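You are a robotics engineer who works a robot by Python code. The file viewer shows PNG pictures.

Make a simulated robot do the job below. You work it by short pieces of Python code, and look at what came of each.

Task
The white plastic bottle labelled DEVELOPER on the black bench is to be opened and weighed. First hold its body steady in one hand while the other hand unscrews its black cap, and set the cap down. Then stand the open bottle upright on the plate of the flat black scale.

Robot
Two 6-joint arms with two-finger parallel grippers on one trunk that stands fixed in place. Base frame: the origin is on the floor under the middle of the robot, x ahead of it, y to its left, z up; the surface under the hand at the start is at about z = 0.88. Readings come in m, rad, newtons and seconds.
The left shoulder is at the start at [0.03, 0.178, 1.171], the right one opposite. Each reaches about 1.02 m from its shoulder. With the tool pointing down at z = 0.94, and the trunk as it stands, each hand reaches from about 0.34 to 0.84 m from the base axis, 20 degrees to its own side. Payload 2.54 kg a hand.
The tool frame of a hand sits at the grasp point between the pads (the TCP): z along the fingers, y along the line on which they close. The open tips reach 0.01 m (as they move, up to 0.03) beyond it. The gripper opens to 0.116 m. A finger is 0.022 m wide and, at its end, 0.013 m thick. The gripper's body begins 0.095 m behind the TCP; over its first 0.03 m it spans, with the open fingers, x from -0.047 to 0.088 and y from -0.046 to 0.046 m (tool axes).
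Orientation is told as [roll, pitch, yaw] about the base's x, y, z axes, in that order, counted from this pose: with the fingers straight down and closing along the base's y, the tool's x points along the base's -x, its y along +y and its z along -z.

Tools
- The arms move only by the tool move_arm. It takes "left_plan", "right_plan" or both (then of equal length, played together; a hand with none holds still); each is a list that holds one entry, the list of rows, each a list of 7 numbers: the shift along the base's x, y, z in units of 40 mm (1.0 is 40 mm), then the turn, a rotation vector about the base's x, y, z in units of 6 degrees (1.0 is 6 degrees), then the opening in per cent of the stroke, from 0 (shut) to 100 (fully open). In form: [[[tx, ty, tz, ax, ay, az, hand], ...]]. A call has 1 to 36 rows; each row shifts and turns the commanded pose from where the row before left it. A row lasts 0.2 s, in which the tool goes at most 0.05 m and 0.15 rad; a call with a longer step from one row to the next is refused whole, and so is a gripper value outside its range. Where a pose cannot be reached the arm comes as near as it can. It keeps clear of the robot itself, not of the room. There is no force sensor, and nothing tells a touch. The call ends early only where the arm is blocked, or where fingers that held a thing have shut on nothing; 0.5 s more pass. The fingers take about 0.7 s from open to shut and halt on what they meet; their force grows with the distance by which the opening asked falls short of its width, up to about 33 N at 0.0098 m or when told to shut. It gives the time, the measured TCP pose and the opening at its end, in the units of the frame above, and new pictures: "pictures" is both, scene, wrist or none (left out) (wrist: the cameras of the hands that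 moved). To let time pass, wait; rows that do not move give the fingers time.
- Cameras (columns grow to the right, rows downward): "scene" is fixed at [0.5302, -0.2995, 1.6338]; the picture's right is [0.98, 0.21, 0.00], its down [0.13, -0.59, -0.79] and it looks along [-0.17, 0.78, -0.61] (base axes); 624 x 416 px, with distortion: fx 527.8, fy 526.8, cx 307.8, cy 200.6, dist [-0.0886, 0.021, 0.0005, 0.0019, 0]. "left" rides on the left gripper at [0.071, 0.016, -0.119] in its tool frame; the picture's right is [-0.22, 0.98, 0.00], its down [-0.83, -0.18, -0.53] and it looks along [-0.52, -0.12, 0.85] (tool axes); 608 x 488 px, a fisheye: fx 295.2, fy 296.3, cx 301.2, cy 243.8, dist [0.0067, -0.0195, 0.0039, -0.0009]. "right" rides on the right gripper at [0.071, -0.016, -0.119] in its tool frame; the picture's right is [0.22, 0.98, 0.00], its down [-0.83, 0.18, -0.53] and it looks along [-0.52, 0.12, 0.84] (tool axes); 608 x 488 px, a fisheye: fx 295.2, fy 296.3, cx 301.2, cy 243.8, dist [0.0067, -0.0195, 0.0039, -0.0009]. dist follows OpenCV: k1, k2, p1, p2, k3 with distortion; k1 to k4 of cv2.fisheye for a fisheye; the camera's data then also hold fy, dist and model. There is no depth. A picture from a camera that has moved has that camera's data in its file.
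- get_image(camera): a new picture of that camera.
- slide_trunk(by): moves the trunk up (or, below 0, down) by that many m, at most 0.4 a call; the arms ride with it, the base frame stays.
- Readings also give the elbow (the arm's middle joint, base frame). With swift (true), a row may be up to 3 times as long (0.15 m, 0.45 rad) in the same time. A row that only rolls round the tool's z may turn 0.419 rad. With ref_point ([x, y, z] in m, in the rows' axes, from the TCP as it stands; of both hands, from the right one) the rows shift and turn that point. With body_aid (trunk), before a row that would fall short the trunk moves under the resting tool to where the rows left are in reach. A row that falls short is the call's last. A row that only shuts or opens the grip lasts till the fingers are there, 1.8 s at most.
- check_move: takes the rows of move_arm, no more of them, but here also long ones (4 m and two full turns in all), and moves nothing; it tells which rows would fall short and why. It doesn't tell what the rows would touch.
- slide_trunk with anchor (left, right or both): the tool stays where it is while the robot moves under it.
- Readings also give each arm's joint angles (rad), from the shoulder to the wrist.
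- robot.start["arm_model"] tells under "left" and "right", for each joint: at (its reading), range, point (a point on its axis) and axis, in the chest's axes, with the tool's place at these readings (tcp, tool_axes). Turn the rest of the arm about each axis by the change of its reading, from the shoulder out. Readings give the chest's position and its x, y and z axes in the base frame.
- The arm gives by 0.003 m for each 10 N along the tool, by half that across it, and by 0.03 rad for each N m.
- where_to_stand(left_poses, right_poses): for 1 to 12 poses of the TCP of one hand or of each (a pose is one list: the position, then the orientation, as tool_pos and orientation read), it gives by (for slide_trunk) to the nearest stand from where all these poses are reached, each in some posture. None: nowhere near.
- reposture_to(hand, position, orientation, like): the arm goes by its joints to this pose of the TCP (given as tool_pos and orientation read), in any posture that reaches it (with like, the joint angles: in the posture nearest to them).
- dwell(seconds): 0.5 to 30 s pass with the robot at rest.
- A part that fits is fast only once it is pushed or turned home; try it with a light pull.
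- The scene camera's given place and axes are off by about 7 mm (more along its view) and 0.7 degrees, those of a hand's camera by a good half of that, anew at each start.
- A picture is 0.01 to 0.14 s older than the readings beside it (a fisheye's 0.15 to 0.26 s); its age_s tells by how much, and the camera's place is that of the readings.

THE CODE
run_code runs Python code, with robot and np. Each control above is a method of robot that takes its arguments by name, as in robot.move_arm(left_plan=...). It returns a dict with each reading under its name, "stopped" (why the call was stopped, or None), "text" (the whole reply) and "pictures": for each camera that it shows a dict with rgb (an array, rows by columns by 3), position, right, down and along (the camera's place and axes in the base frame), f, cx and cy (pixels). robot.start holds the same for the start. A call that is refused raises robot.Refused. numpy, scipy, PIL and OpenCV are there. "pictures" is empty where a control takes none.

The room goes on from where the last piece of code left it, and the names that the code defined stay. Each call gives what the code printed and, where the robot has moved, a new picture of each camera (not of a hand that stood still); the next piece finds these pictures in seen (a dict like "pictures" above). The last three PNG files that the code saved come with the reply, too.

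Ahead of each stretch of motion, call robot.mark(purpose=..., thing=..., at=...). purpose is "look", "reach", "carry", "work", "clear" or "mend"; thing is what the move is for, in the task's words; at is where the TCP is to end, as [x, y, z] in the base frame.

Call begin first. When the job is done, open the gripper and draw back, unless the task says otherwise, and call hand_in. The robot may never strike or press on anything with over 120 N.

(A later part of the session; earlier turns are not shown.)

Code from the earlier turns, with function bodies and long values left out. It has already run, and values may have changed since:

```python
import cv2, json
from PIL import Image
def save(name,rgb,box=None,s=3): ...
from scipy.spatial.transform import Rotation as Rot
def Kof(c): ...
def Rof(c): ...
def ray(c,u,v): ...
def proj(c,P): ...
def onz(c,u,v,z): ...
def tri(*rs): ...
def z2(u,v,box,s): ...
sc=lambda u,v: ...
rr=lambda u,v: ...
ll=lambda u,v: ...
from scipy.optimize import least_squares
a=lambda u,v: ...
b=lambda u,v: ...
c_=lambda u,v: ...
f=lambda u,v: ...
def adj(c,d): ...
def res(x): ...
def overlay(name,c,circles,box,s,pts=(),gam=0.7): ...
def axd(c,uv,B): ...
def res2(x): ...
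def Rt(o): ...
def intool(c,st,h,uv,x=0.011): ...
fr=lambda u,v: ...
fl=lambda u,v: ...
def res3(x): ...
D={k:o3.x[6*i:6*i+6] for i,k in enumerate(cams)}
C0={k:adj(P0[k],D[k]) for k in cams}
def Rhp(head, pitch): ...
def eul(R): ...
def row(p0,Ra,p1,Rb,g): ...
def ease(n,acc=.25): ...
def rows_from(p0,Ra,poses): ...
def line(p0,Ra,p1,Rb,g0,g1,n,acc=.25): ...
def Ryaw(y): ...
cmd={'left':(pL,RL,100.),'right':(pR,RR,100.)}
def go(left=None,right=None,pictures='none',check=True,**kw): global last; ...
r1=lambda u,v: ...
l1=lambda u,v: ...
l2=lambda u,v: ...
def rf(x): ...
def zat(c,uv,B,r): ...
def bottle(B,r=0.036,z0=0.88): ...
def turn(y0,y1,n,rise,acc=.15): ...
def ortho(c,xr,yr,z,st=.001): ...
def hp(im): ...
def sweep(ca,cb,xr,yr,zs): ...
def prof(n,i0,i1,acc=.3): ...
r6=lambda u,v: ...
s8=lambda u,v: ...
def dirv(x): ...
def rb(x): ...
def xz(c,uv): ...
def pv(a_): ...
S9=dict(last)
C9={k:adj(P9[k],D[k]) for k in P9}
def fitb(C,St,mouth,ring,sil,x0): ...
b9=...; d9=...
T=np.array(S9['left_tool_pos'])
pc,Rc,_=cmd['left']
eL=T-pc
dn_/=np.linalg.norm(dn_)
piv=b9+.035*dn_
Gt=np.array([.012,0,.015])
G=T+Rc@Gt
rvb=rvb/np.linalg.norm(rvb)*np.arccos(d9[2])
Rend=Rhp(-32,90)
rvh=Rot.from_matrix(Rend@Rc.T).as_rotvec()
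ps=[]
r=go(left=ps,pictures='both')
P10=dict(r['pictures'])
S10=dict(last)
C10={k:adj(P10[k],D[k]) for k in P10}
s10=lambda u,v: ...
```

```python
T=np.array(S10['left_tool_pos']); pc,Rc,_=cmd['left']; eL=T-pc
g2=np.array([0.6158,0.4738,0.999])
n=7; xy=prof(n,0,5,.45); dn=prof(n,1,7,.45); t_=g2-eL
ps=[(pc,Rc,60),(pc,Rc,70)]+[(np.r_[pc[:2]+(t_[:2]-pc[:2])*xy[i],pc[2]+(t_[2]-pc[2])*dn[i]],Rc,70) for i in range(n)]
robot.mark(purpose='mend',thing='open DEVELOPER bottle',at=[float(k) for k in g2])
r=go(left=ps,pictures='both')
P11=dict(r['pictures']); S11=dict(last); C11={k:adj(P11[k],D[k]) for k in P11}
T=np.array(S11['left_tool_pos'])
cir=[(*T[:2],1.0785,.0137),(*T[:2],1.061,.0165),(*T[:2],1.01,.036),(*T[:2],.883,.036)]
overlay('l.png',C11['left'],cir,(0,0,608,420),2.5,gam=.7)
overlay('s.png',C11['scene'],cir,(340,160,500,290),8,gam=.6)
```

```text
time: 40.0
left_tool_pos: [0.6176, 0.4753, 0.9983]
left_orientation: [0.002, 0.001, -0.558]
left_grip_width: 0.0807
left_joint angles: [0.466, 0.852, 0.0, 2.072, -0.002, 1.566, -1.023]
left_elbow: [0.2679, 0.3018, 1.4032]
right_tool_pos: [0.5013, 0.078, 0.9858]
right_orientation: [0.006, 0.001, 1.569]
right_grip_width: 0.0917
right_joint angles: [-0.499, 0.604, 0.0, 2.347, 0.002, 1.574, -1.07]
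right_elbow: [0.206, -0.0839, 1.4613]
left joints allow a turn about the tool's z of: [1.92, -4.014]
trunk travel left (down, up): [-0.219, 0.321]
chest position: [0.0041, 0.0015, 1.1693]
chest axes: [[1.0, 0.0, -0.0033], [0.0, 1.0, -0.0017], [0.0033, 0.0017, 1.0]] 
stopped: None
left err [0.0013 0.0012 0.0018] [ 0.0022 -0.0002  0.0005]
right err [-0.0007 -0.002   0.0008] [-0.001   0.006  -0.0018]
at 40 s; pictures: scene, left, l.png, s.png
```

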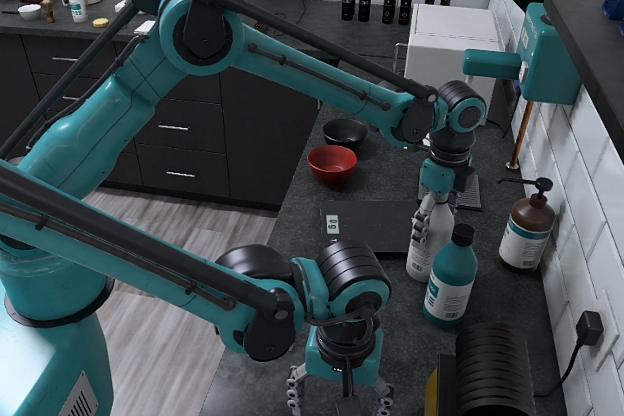

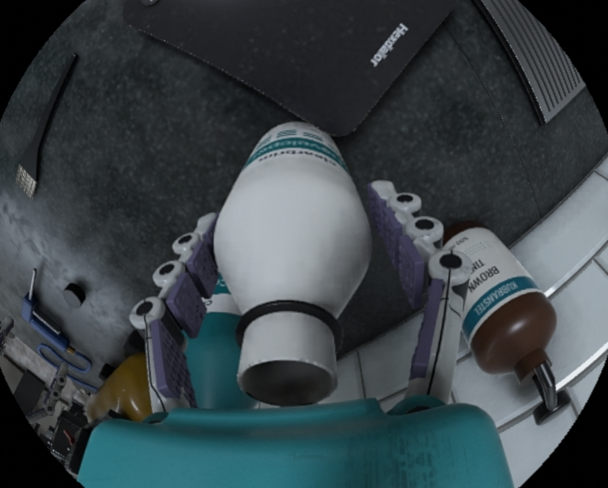

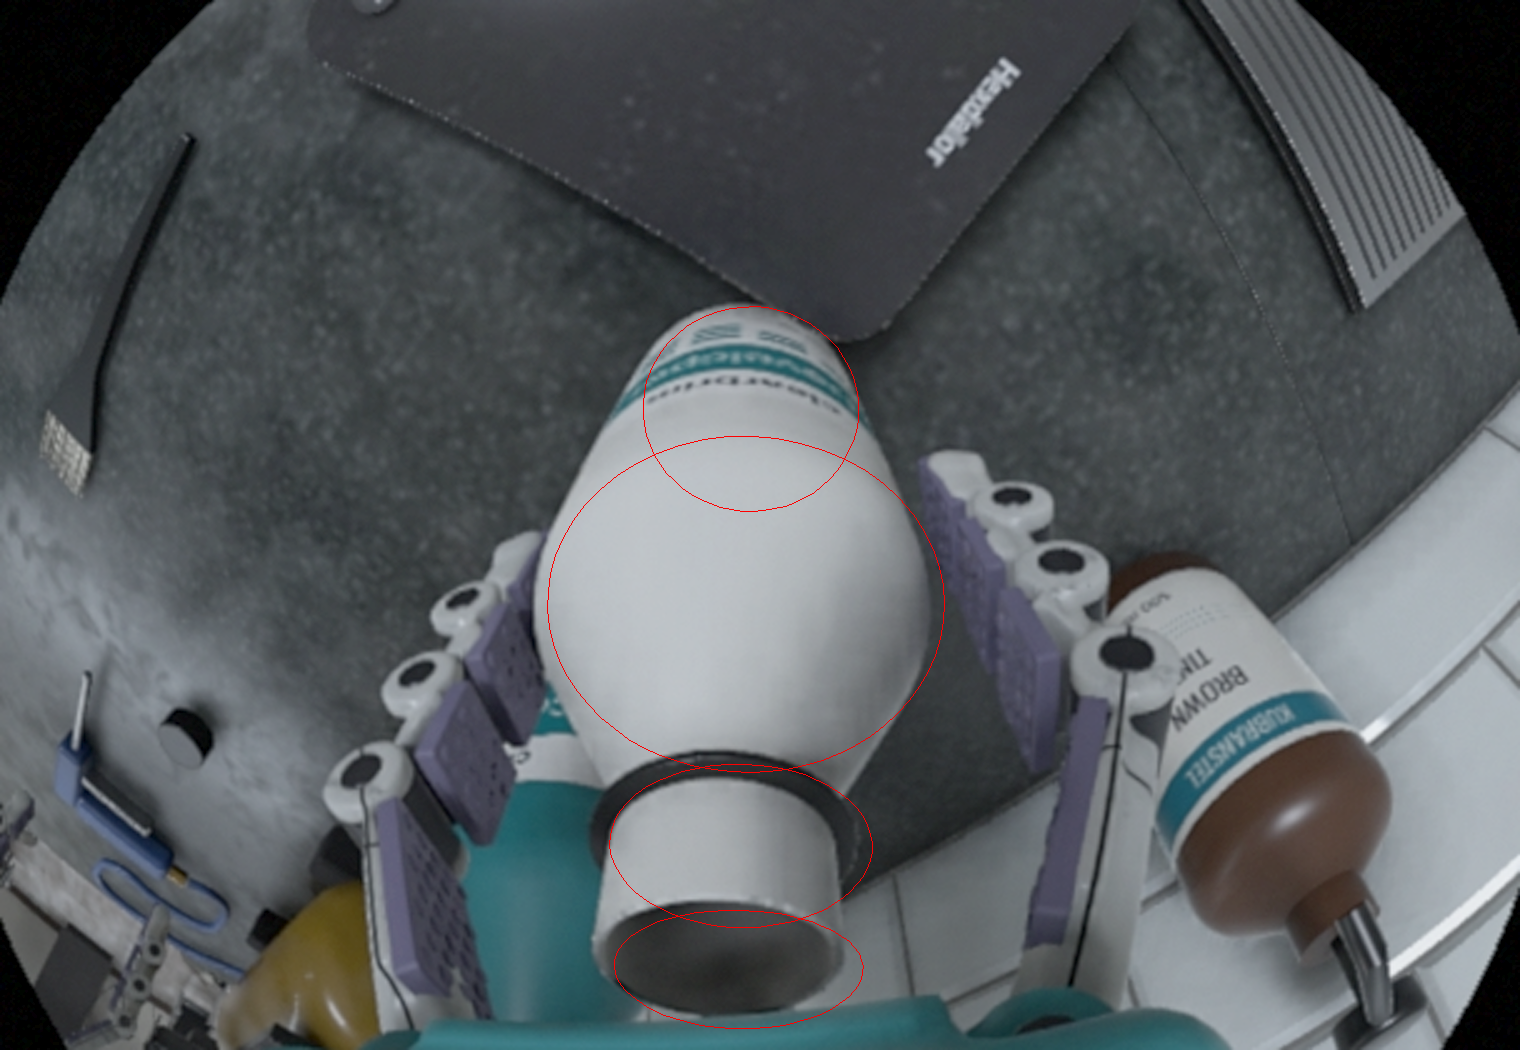

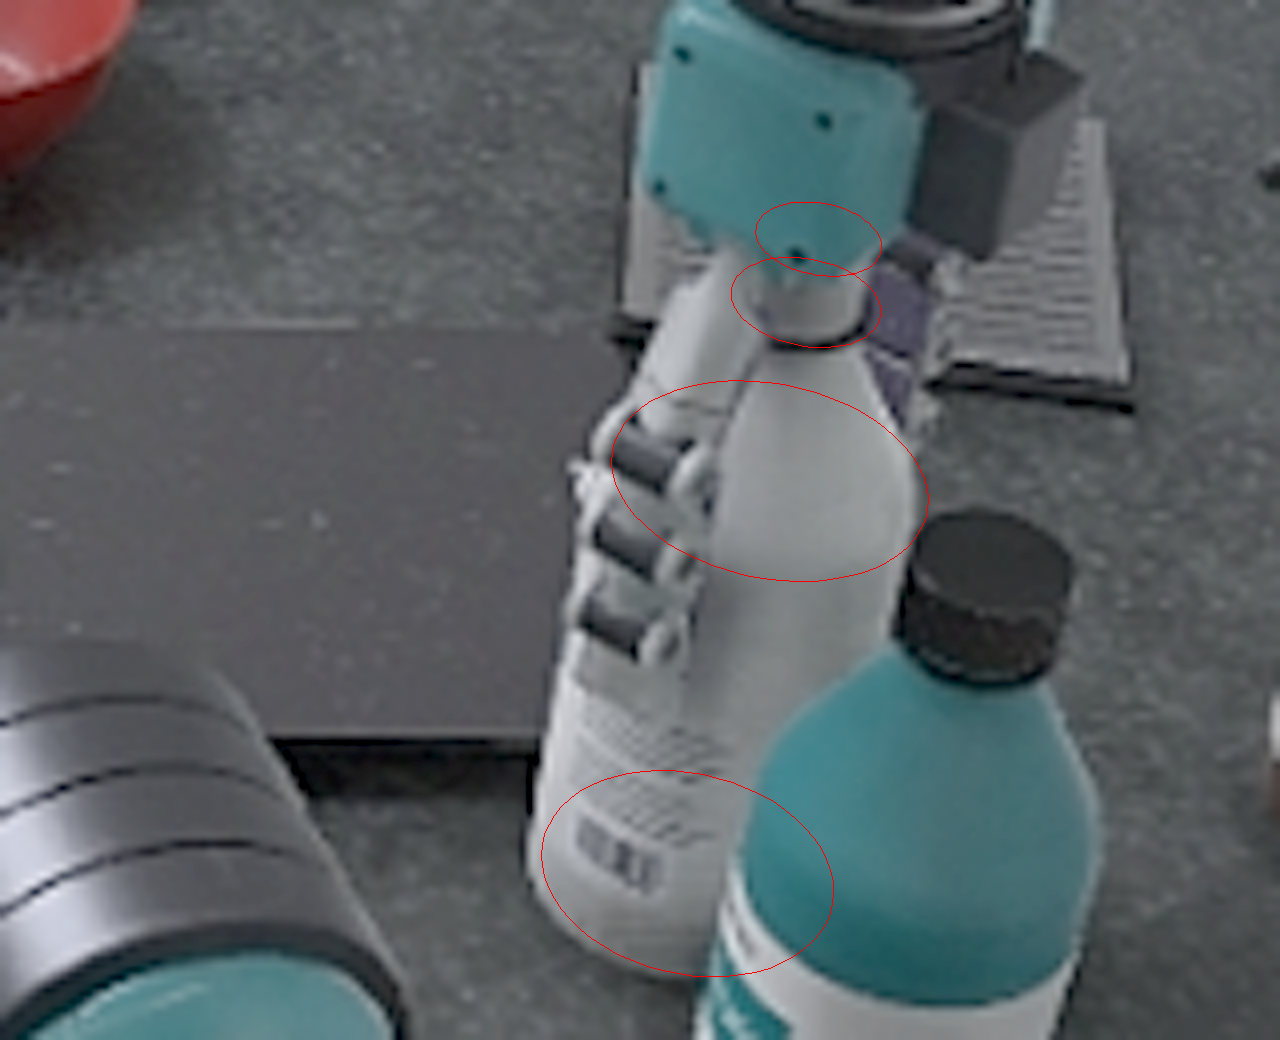

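```python
pc,Rc,_=cmd['left']; p1=pc+Rc@np.array([.0005,-.003,0])
ps=[(p1,Rc,64),(p1,Rc,0)]+line(p1,Rc,p1+[0,-.003,.015],Rc,0,0,4,.45)
robot.mark(purpose='carry',thing='open DEVELOPER bottle',at=[0.513,0.576,1.016])
r=go(left=ps,pictures='both')
P12=dict(r['pictures']); S12=dict(last); C12={k:adj(P12[k],D[k]) for k in P12}
T=np.array(S12['left_tool_pos']); dz=T[2]-0.9983
cir=[(*T[:2],1.0785+dz,.0137),(*T[:2],1.061+dz,.0165),(*T[:2],1.01+dz,.036),(*T[:2],.883+dz,.036)]
overlay('l.png',C12['left'],cir,(0,0,608,420),2.5,gam=.7)
overlay('s.png',C12['scene'],cir,(340,160,500,290),8,gam=.6)
```

```text
time: 41.7
left_tool_pos: [0.6138, 0.4674, 1.0143]
left_orientation: [-0.002, 0.0, -0.556]
left_grip_width: 0.0685
left_joint angles: [0.461, 0.817, 0.0, 2.049, -0.002, 1.569, -1.018]
left_elbow: [0.2594, 0.2917, 1.4124]
right_tool_pos: [0.5014, 0.0781, 0.9858]
right_orientation: [0.006, 0.001, 1.569]
right_grip_width: 0.0917
right_joint angles: [-0.499, 0.602, 0.0, 2.347, 0.002, 1.574, -1.07]
right_elbow: [0.206, -0.0839, 1.4613]
left joints allow a turn about the tool's z of: [1.92, -4.014]
trunk travel left (down, up): [-0.219, 0.321]
chest position: [0.0044, 0.0018, 1.1693]
chest axes: [[1.0, 0.0, -0.0036], [0.0, 1.0, -0.002], [0.0036, 0.002, 1.0]] 
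stopped: None
left err [-0.0004 -0.0015  0.0028] [-0.0017  0.0011  0.0025]
right err [-0.0006 -0.0019  0.0008] [-0.001   0.006  -0.0018]
at 42 s; pictures: scene, left, l.png, s.png
```

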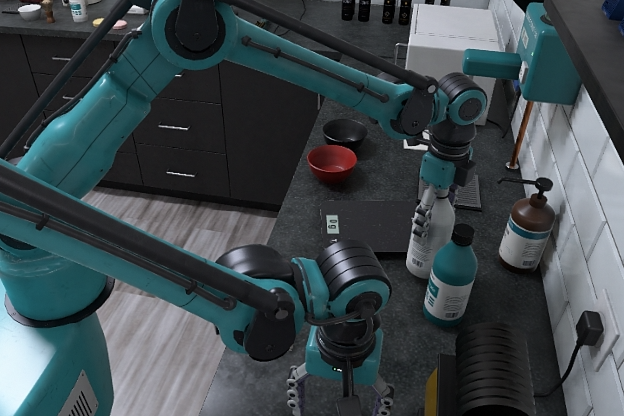

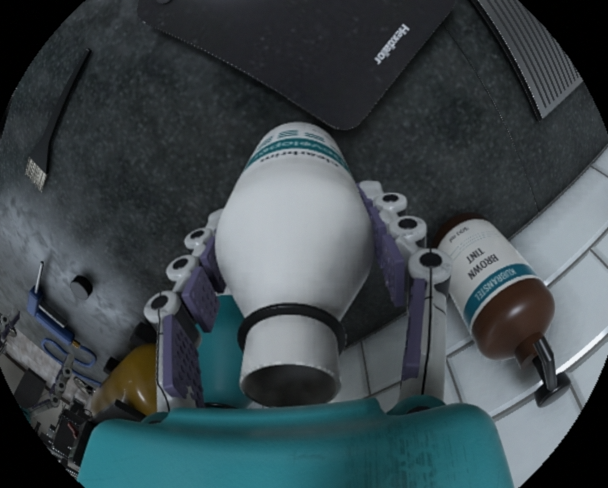

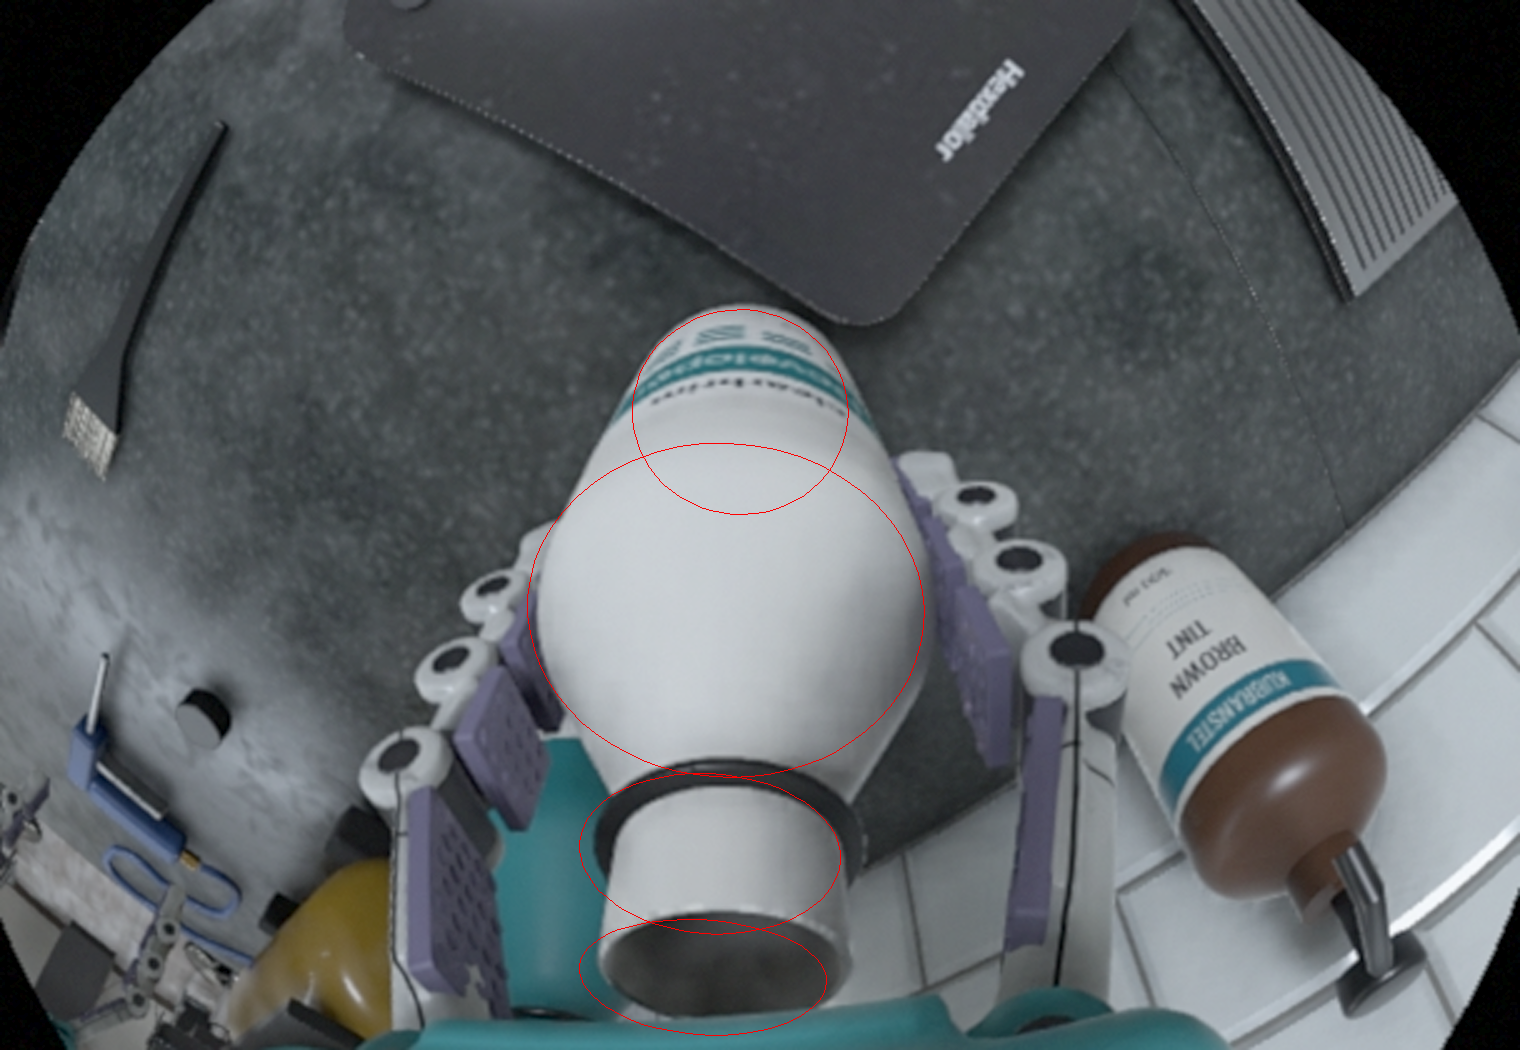

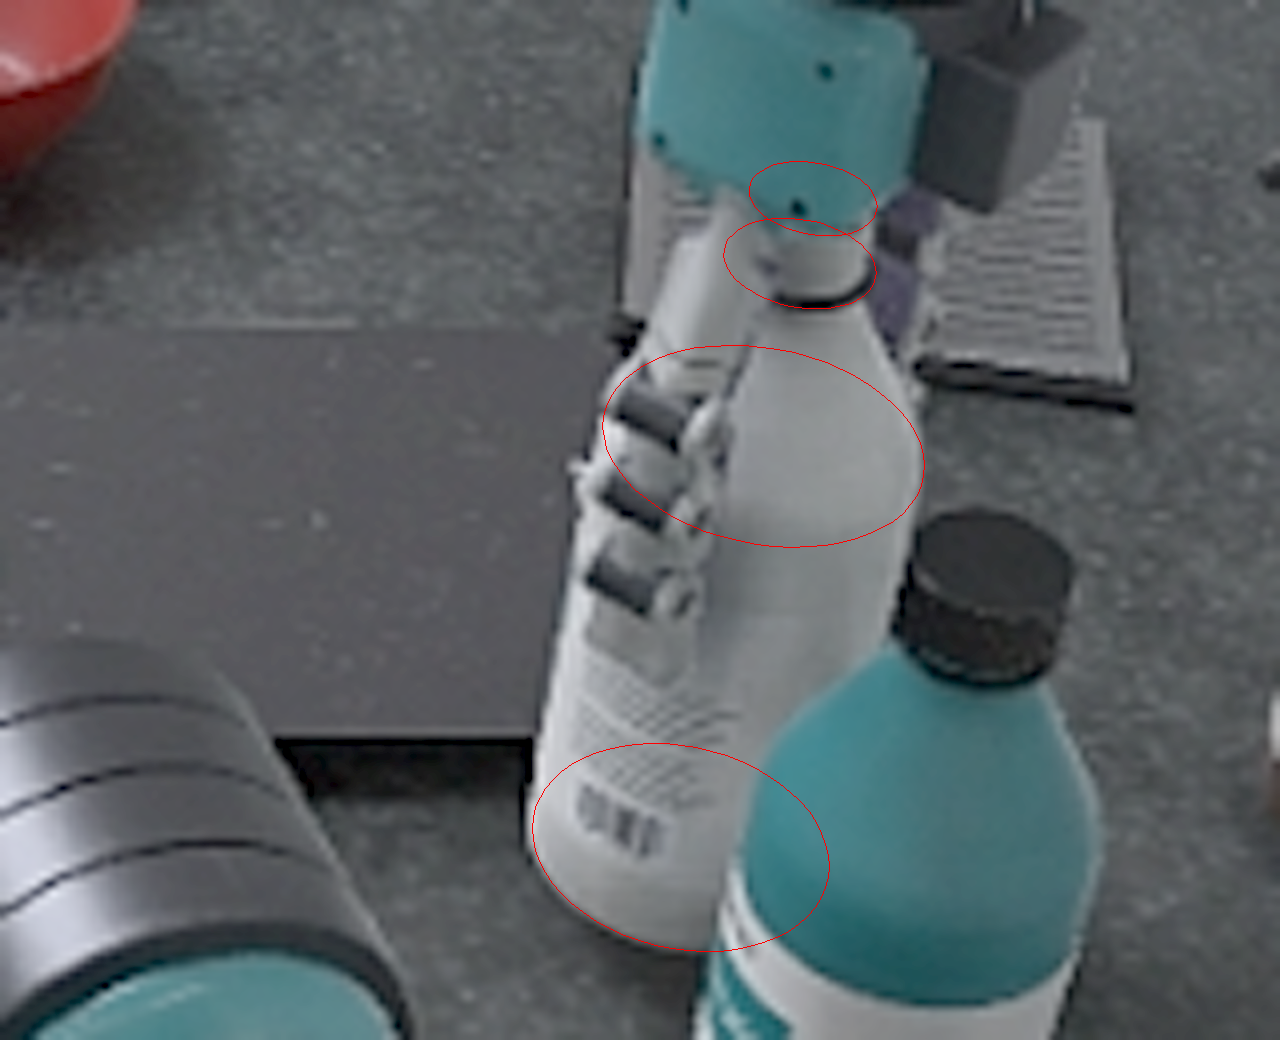

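```python
p,Rc,_=cmd['left']; eL=np.array([0,0,.002])
tgt=np.array([0.512,0.575,1.016]); tc=tgt-eL
n=22; up=prof(n,0,6,.5); xy=prof(n,4,17,.5); dn=prof(n,15,22,.5)
ps=[(np.r_[p[:2]+(tc[:2]-p[:2])*xy[i],p[2]+.024*up[i]+(tc[2]-p[2]-.024)*dn[i]],Rc,0) for i in range(n)]
robot.mark(purpose='carry',thing='open DEVELOPER bottle',at=[float(k) for k in tgt])
r=go(left=ps,pictures='both')
P13=dict(r['pictures']); S13=dict(last); C13={k:adj(P13[k],D[k]) for k in P13}
overlay('l.png',C13['left'],[],(0,0,608,420),2.5,gam=.7)
overlay('s.png',C13['scene'],[],(300,120,460,270),7,gam=.6)
```

```text
time: 46.4
left_tool_pos: [0.5122, 0.5754, 1.0161]
left_orientation: [-0.002, 0.0, -0.556]
left_grip_width: 0.0685
left_joint angles: [0.689, 0.744, 0.0, 2.105, -0.002, 1.569, -1.246]
left_elbow: [0.2148, 0.3308, 1.4317]
right_tool_pos: [0.5013, 0.0781, 0.9858]
right_orientation: [0.006, 0.001, 1.569]
right_grip_width: 0.0917
right_joint angles: [-0.497, 0.602, 0.0, 2.347, 0.002, 1.574, -1.072]
right_elbow: [0.206, -0.0839, 1.4613]
left joints allow a turn about the tool's z of: [1.745, -4.189]
trunk travel left (down, up): [-0.219, 0.321]
chest position: [0.004, 0.0022, 1.1693]
chest axes: [[1.0, 0.0, -0.0032], [0.0, 1.0, -0.0023], [0.0032, 0.0023, 1.0]] 
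stopped: None
left err [0.0002 0.0004 0.0021] [-0.0017  0.0011  0.0025]
right err [-0.0007 -0.0019  0.0008] [-0.001   0.006  -0.0018]
at 46 s; pictures: scene, left, l.png, s.png
```

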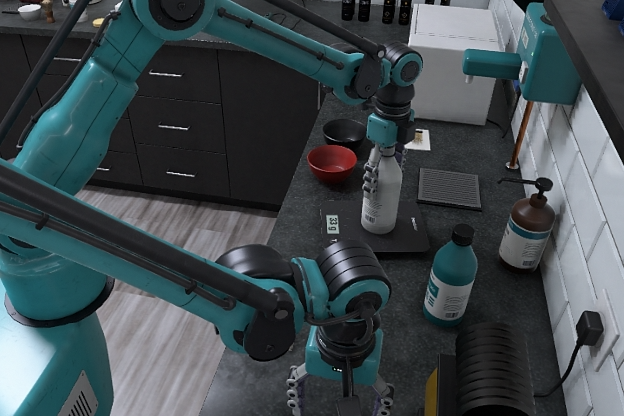

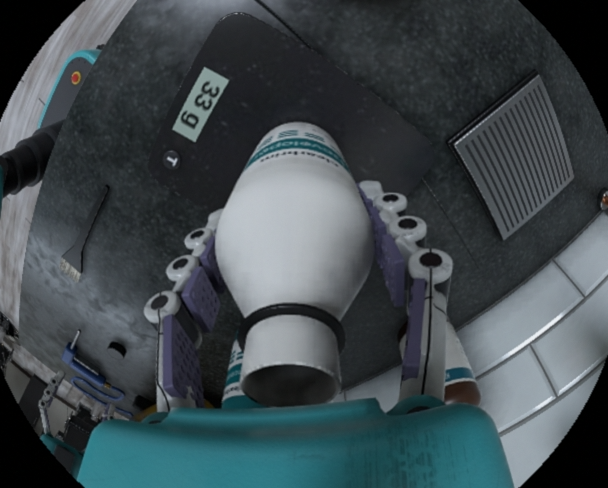

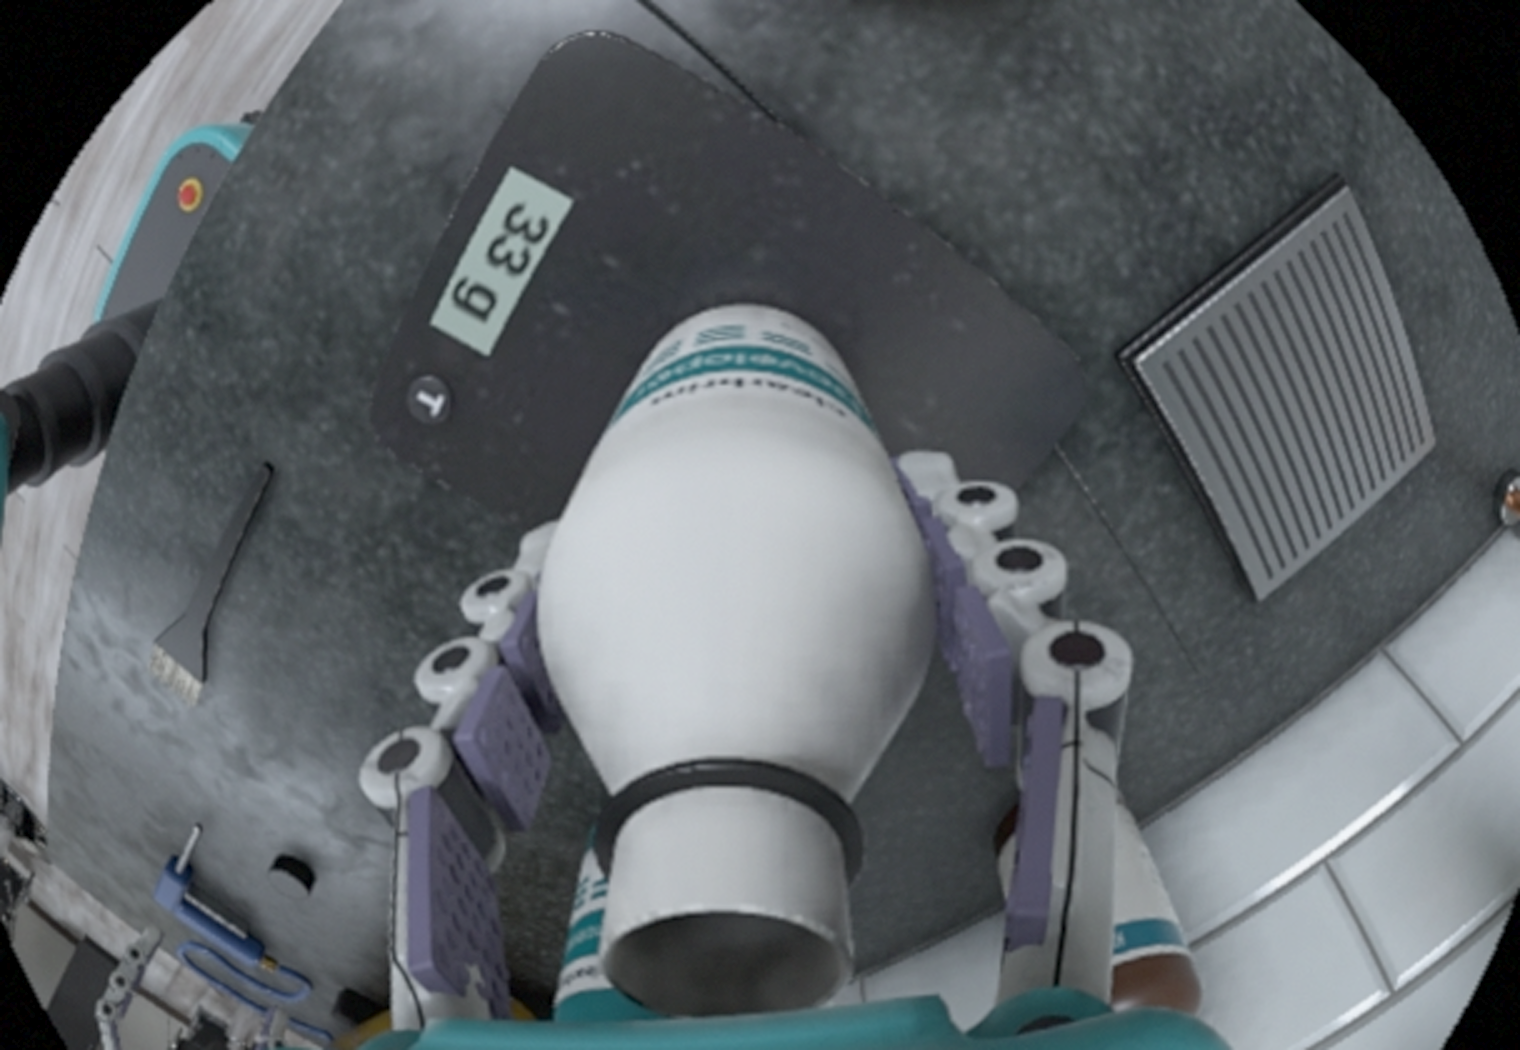

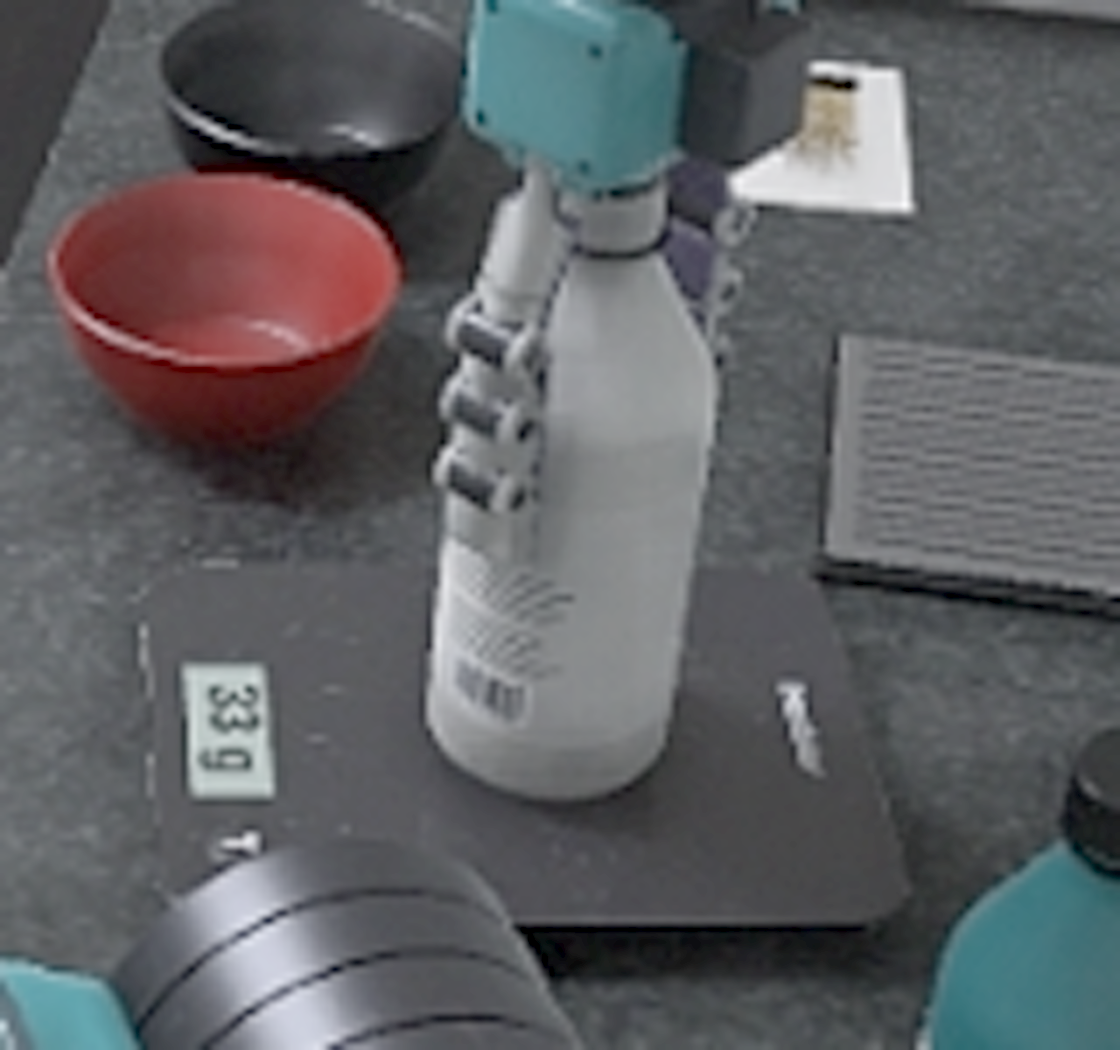

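```python
p,Rc,_=cmd['left']; p1=p+[0,0,-.001]; end=p+[-.05,.02,.15]
n=10; up=prof(n,0,10,.35); xy=prof(n,5,10,.45)
ps=[(p1,Rc,58),(p1,Rc,80)]+[(np.r_[p1[:2]+(end[:2]-p1[:2])*xy[i],p1[2]+(end[2]-p1[2])*up[i]],Rc,min(100,90+10*i)) for i in range(n)]
robot.mark(purpose='clear',thing='open DEVELOPER bottle',at=[float(k) for k in end])
r=go(left=ps,pictures='both')
P14=dict(r['pictures']); C14={k:adj(P14[k],D[k]) for k in P14}
overlay('l.png',C14['left'],[],(0,0,608,420),2.5,gam=.65)
overlay('s.png',C14['scene'],[],(300,120,460,270),7,gam=.6)
ims=[ortho(c,(.3,.72),(.3,.75),.8972)[::-1,::-1] for c in (C0['left'],C14['left'])]
Image.fromarray(cv2.resize((255*(np.hstack(ims)/255.)**.6).astype(np.uint8),None,fx=1.7,fy=1.7)).save('o.png')
```

```text
time: 49.9
left_tool_pos: [0.4616, 0.5955, 1.1657]
left_orientation: [0.003, -0.004, -0.557]
left_grip_width: 0.1159
left_joint angles: [0.771, 0.515, 0.0, 1.768, 0.003, 1.564, -1.328]
left_elbow: [0.1499, 0.2994, 1.481]
right_tool_pos: [0.5014, 0.078, 0.9858]
right_orientation: [0.006, 0.001, 1.569]
right_grip_width: 0.0917
right_joint angles: [-0.497, 0.606, 0.0, 2.347, 0.002, 1.574, -1.072]
right_elbow: [0.2087, -0.081, 1.4625]
left joints allow a turn about the tool's z of: [1.571, -4.189]
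trunk travel left (down, up): [-0.219, 0.321]
chest position: [0.0036, 0.0018, 1.1693]
chest axes: [[1.0, 0.0, -0.0029], [0.0, 1.0, -0.002], [0.0029, 0.002, 1.0]] 
stopped: None
left err [-0.0004  0.0005  0.0017] [ 0.0004 -0.005   0.0015]
right err [-0.0006 -0.002   0.0008] [-0.001   0.006  -0.0018]
at 50 s; pictures: scene, left, l.png, s.png, o.png
```

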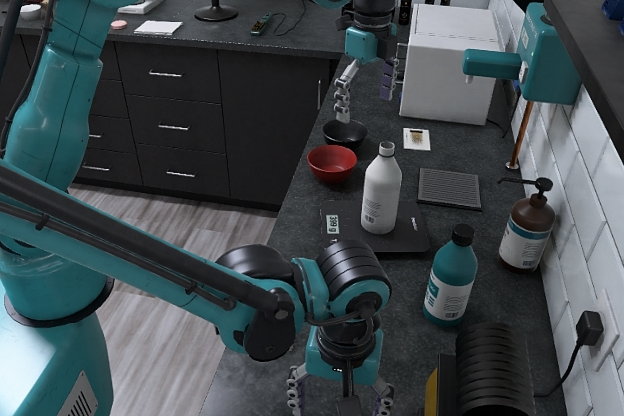

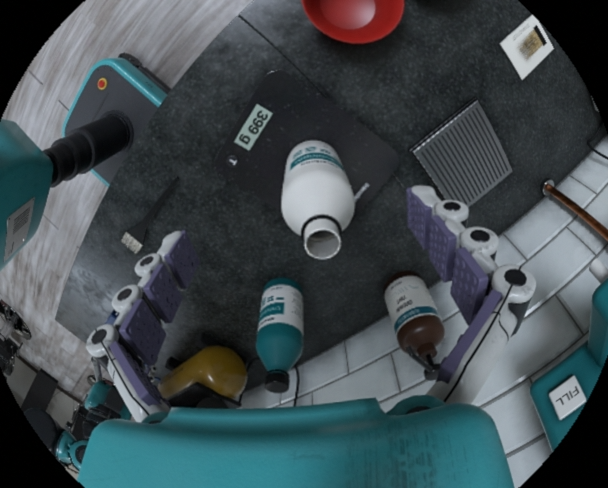

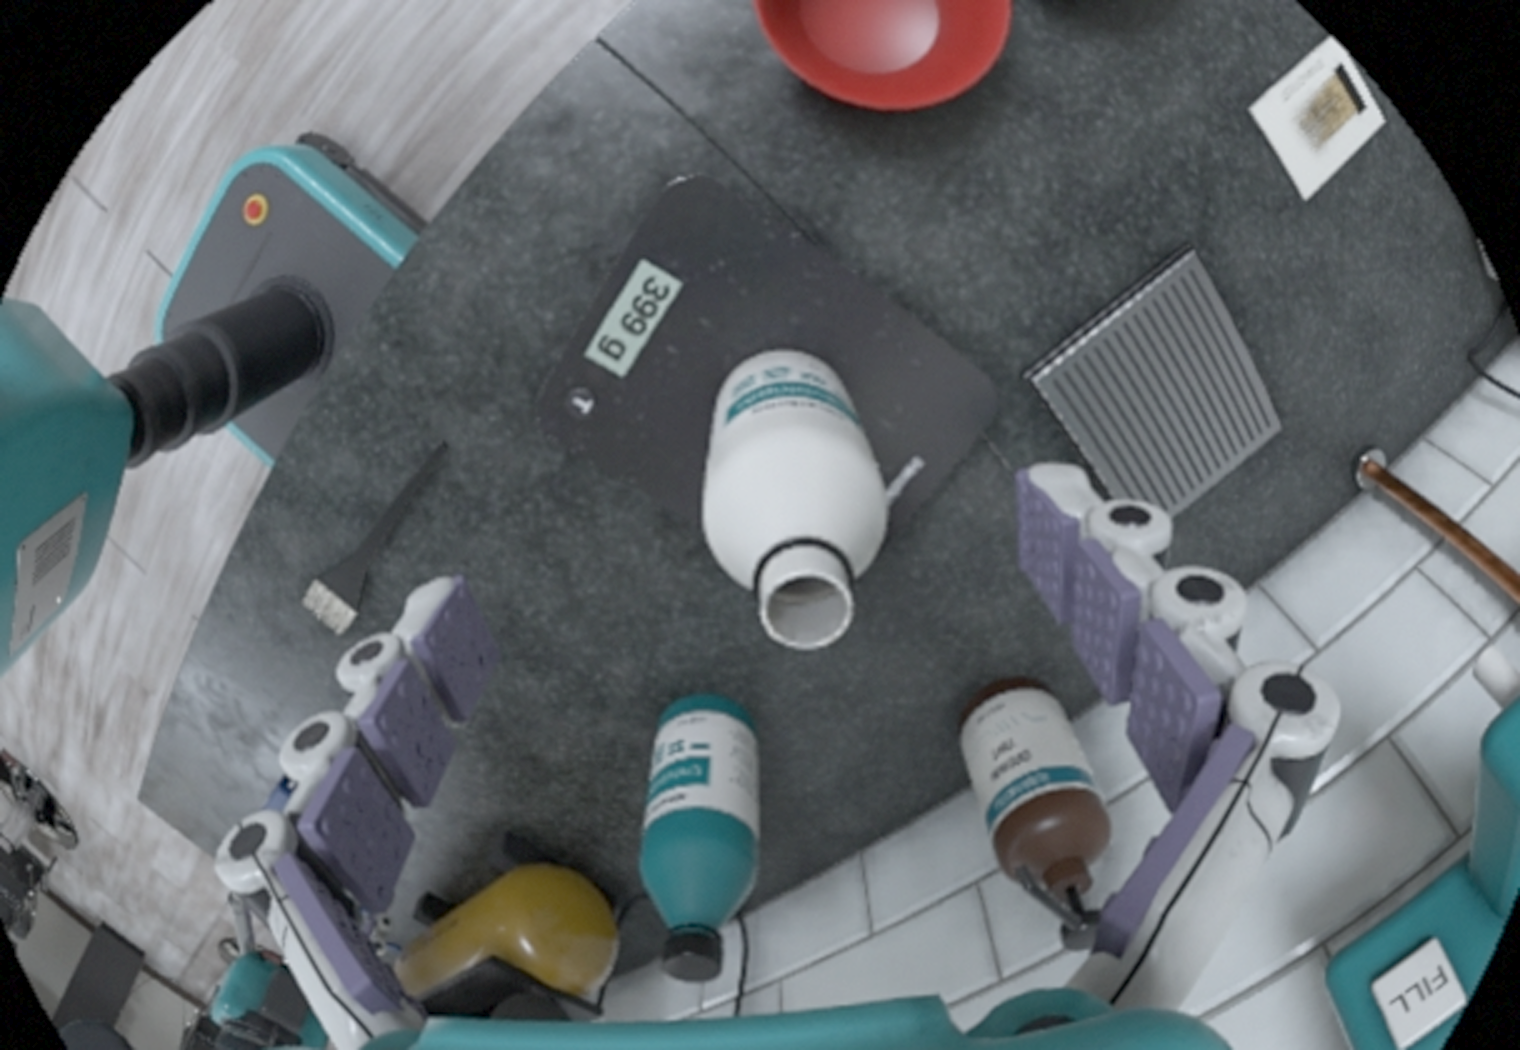

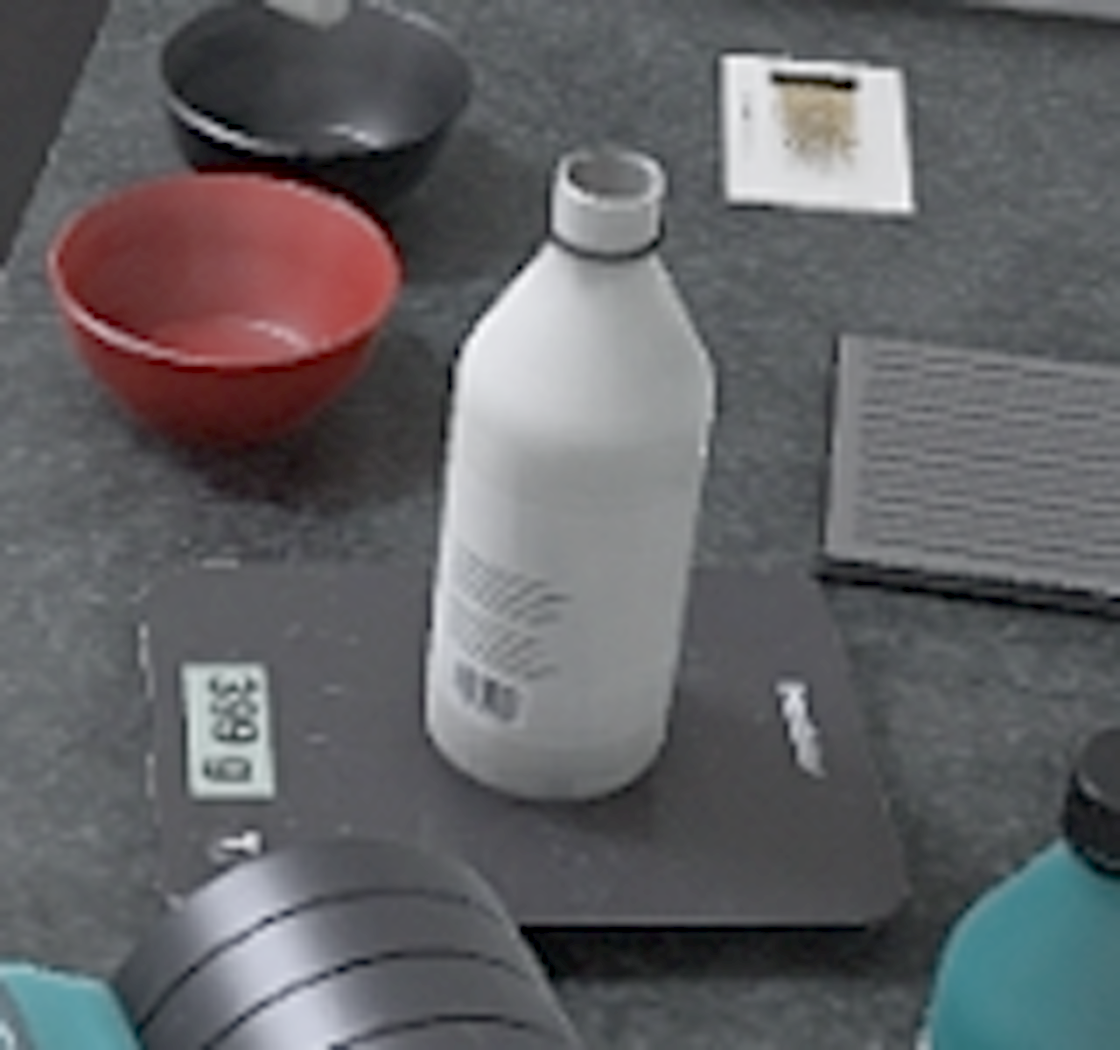

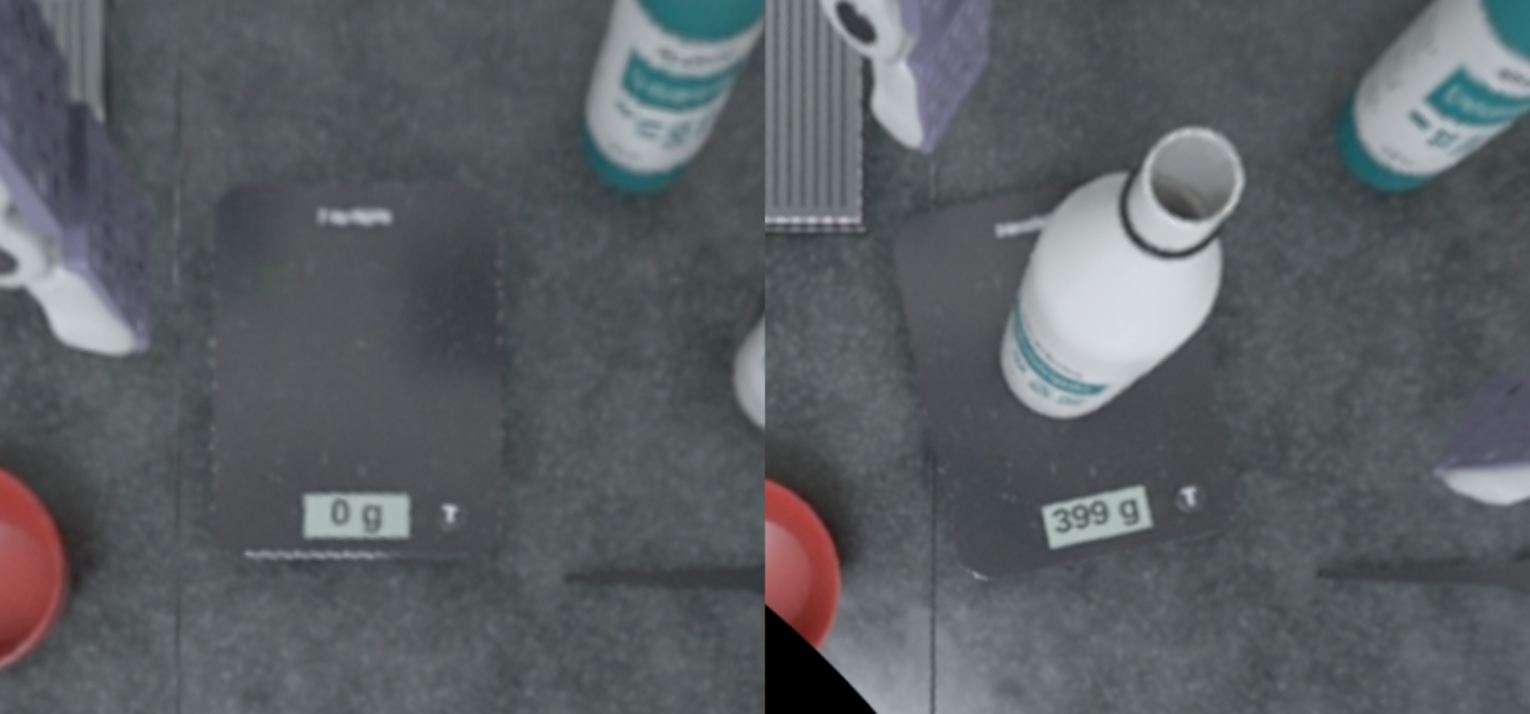

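```python
for k in ('right','scene','left'):
    c=robot.get_image(camera=k)['pictures'][k]; overlay(k+'.png',c,[],(0,0,c['rgb'].shape[1],c['rgb'].shape[0]),1.8,gam=.65)
```

```text
at 50 s; pictures: right.png, scene.png, left.png
```

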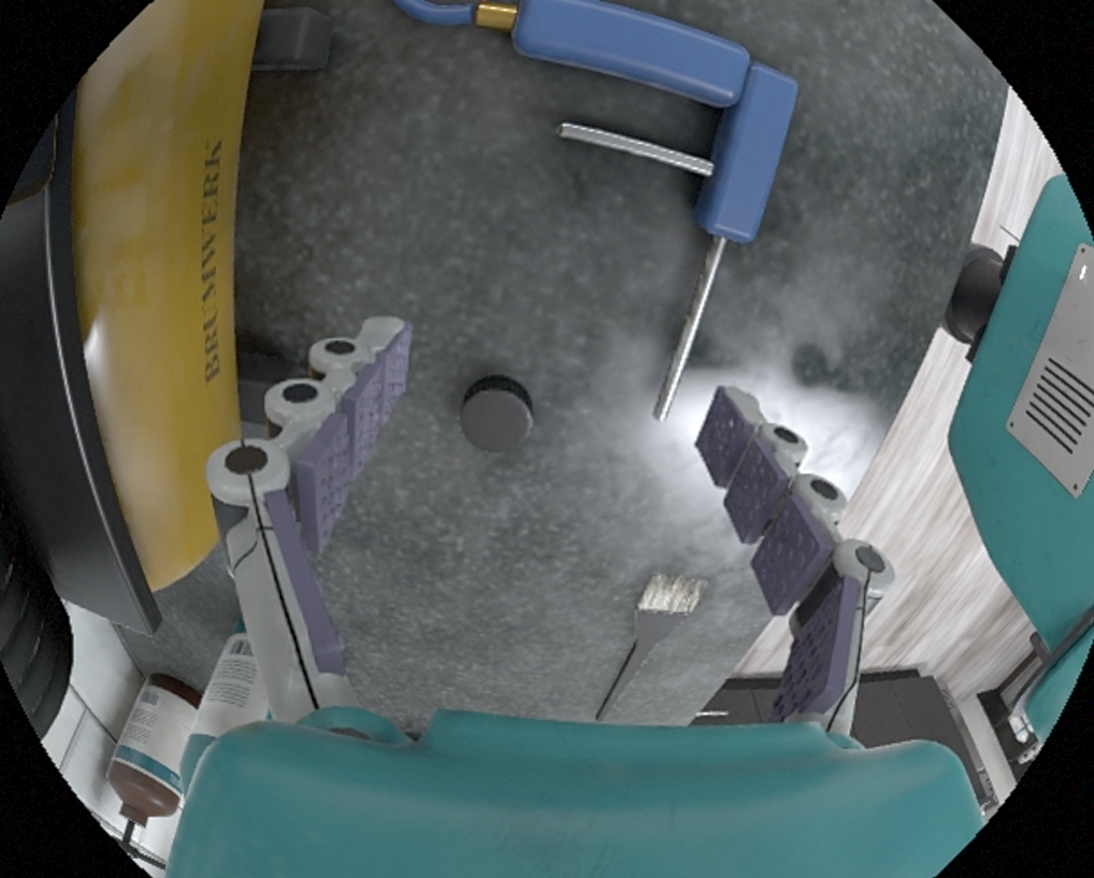

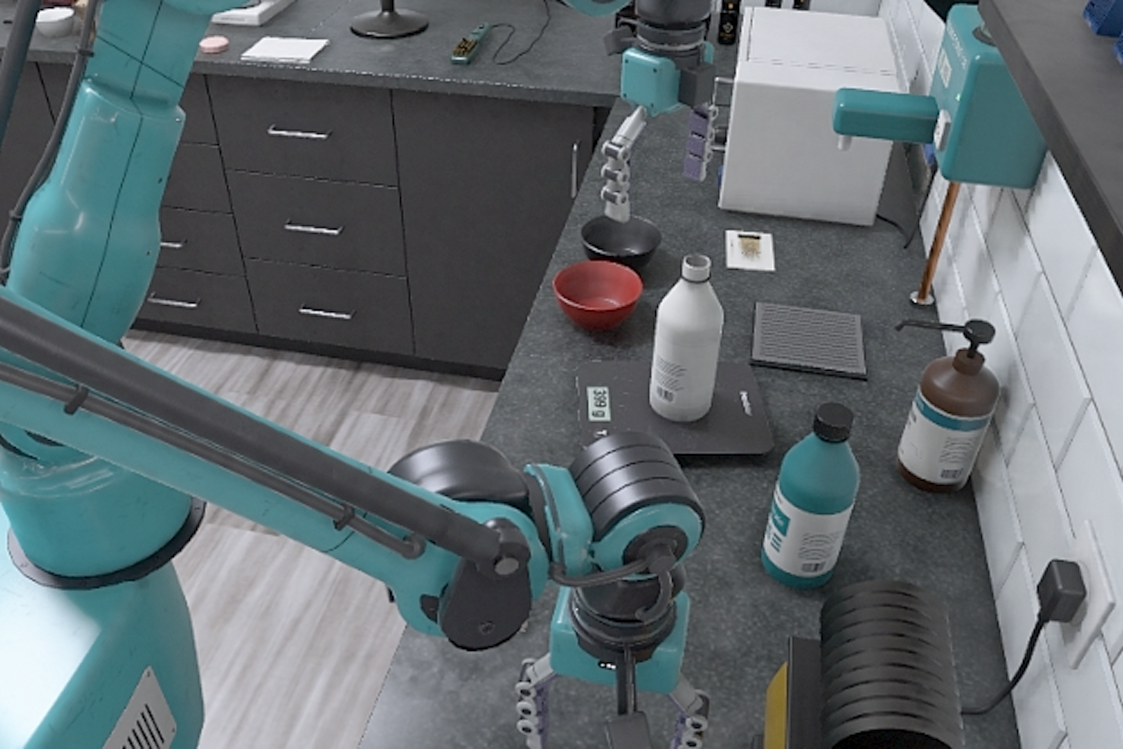

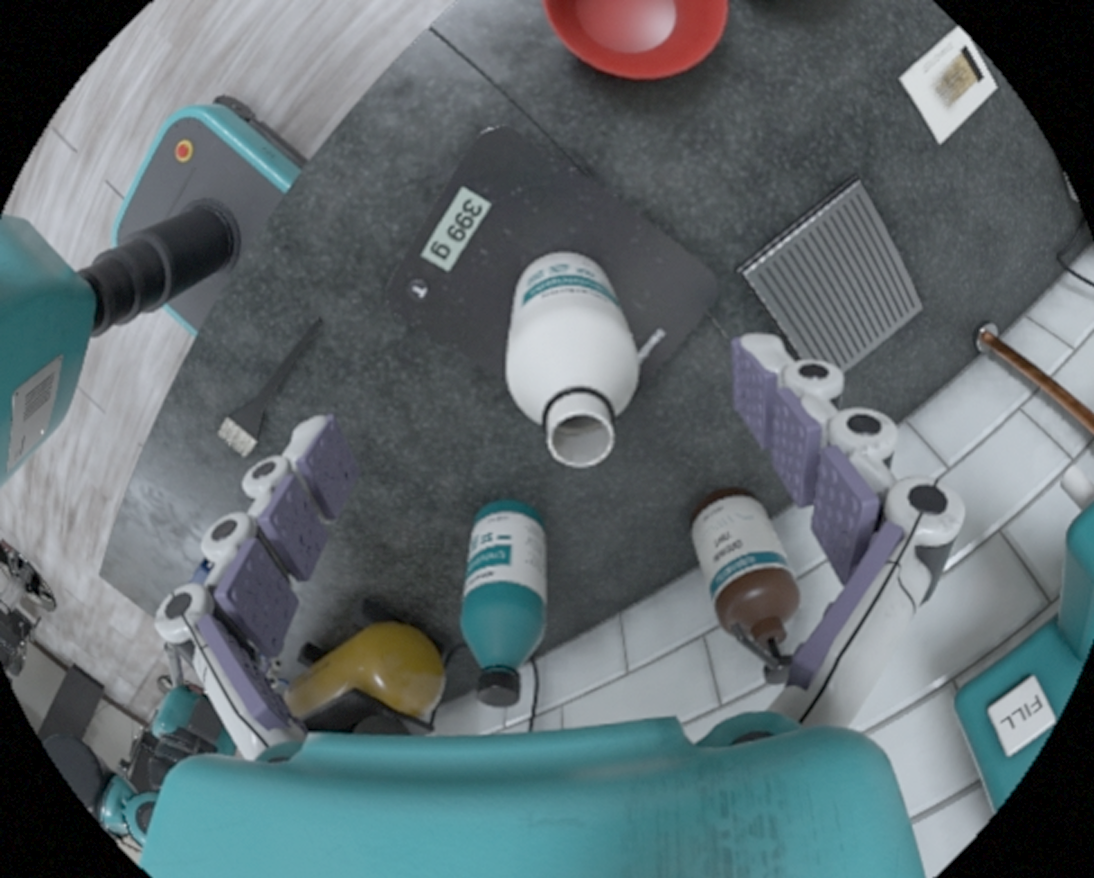

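Request:
hand_in()

```text
Handed in.
```

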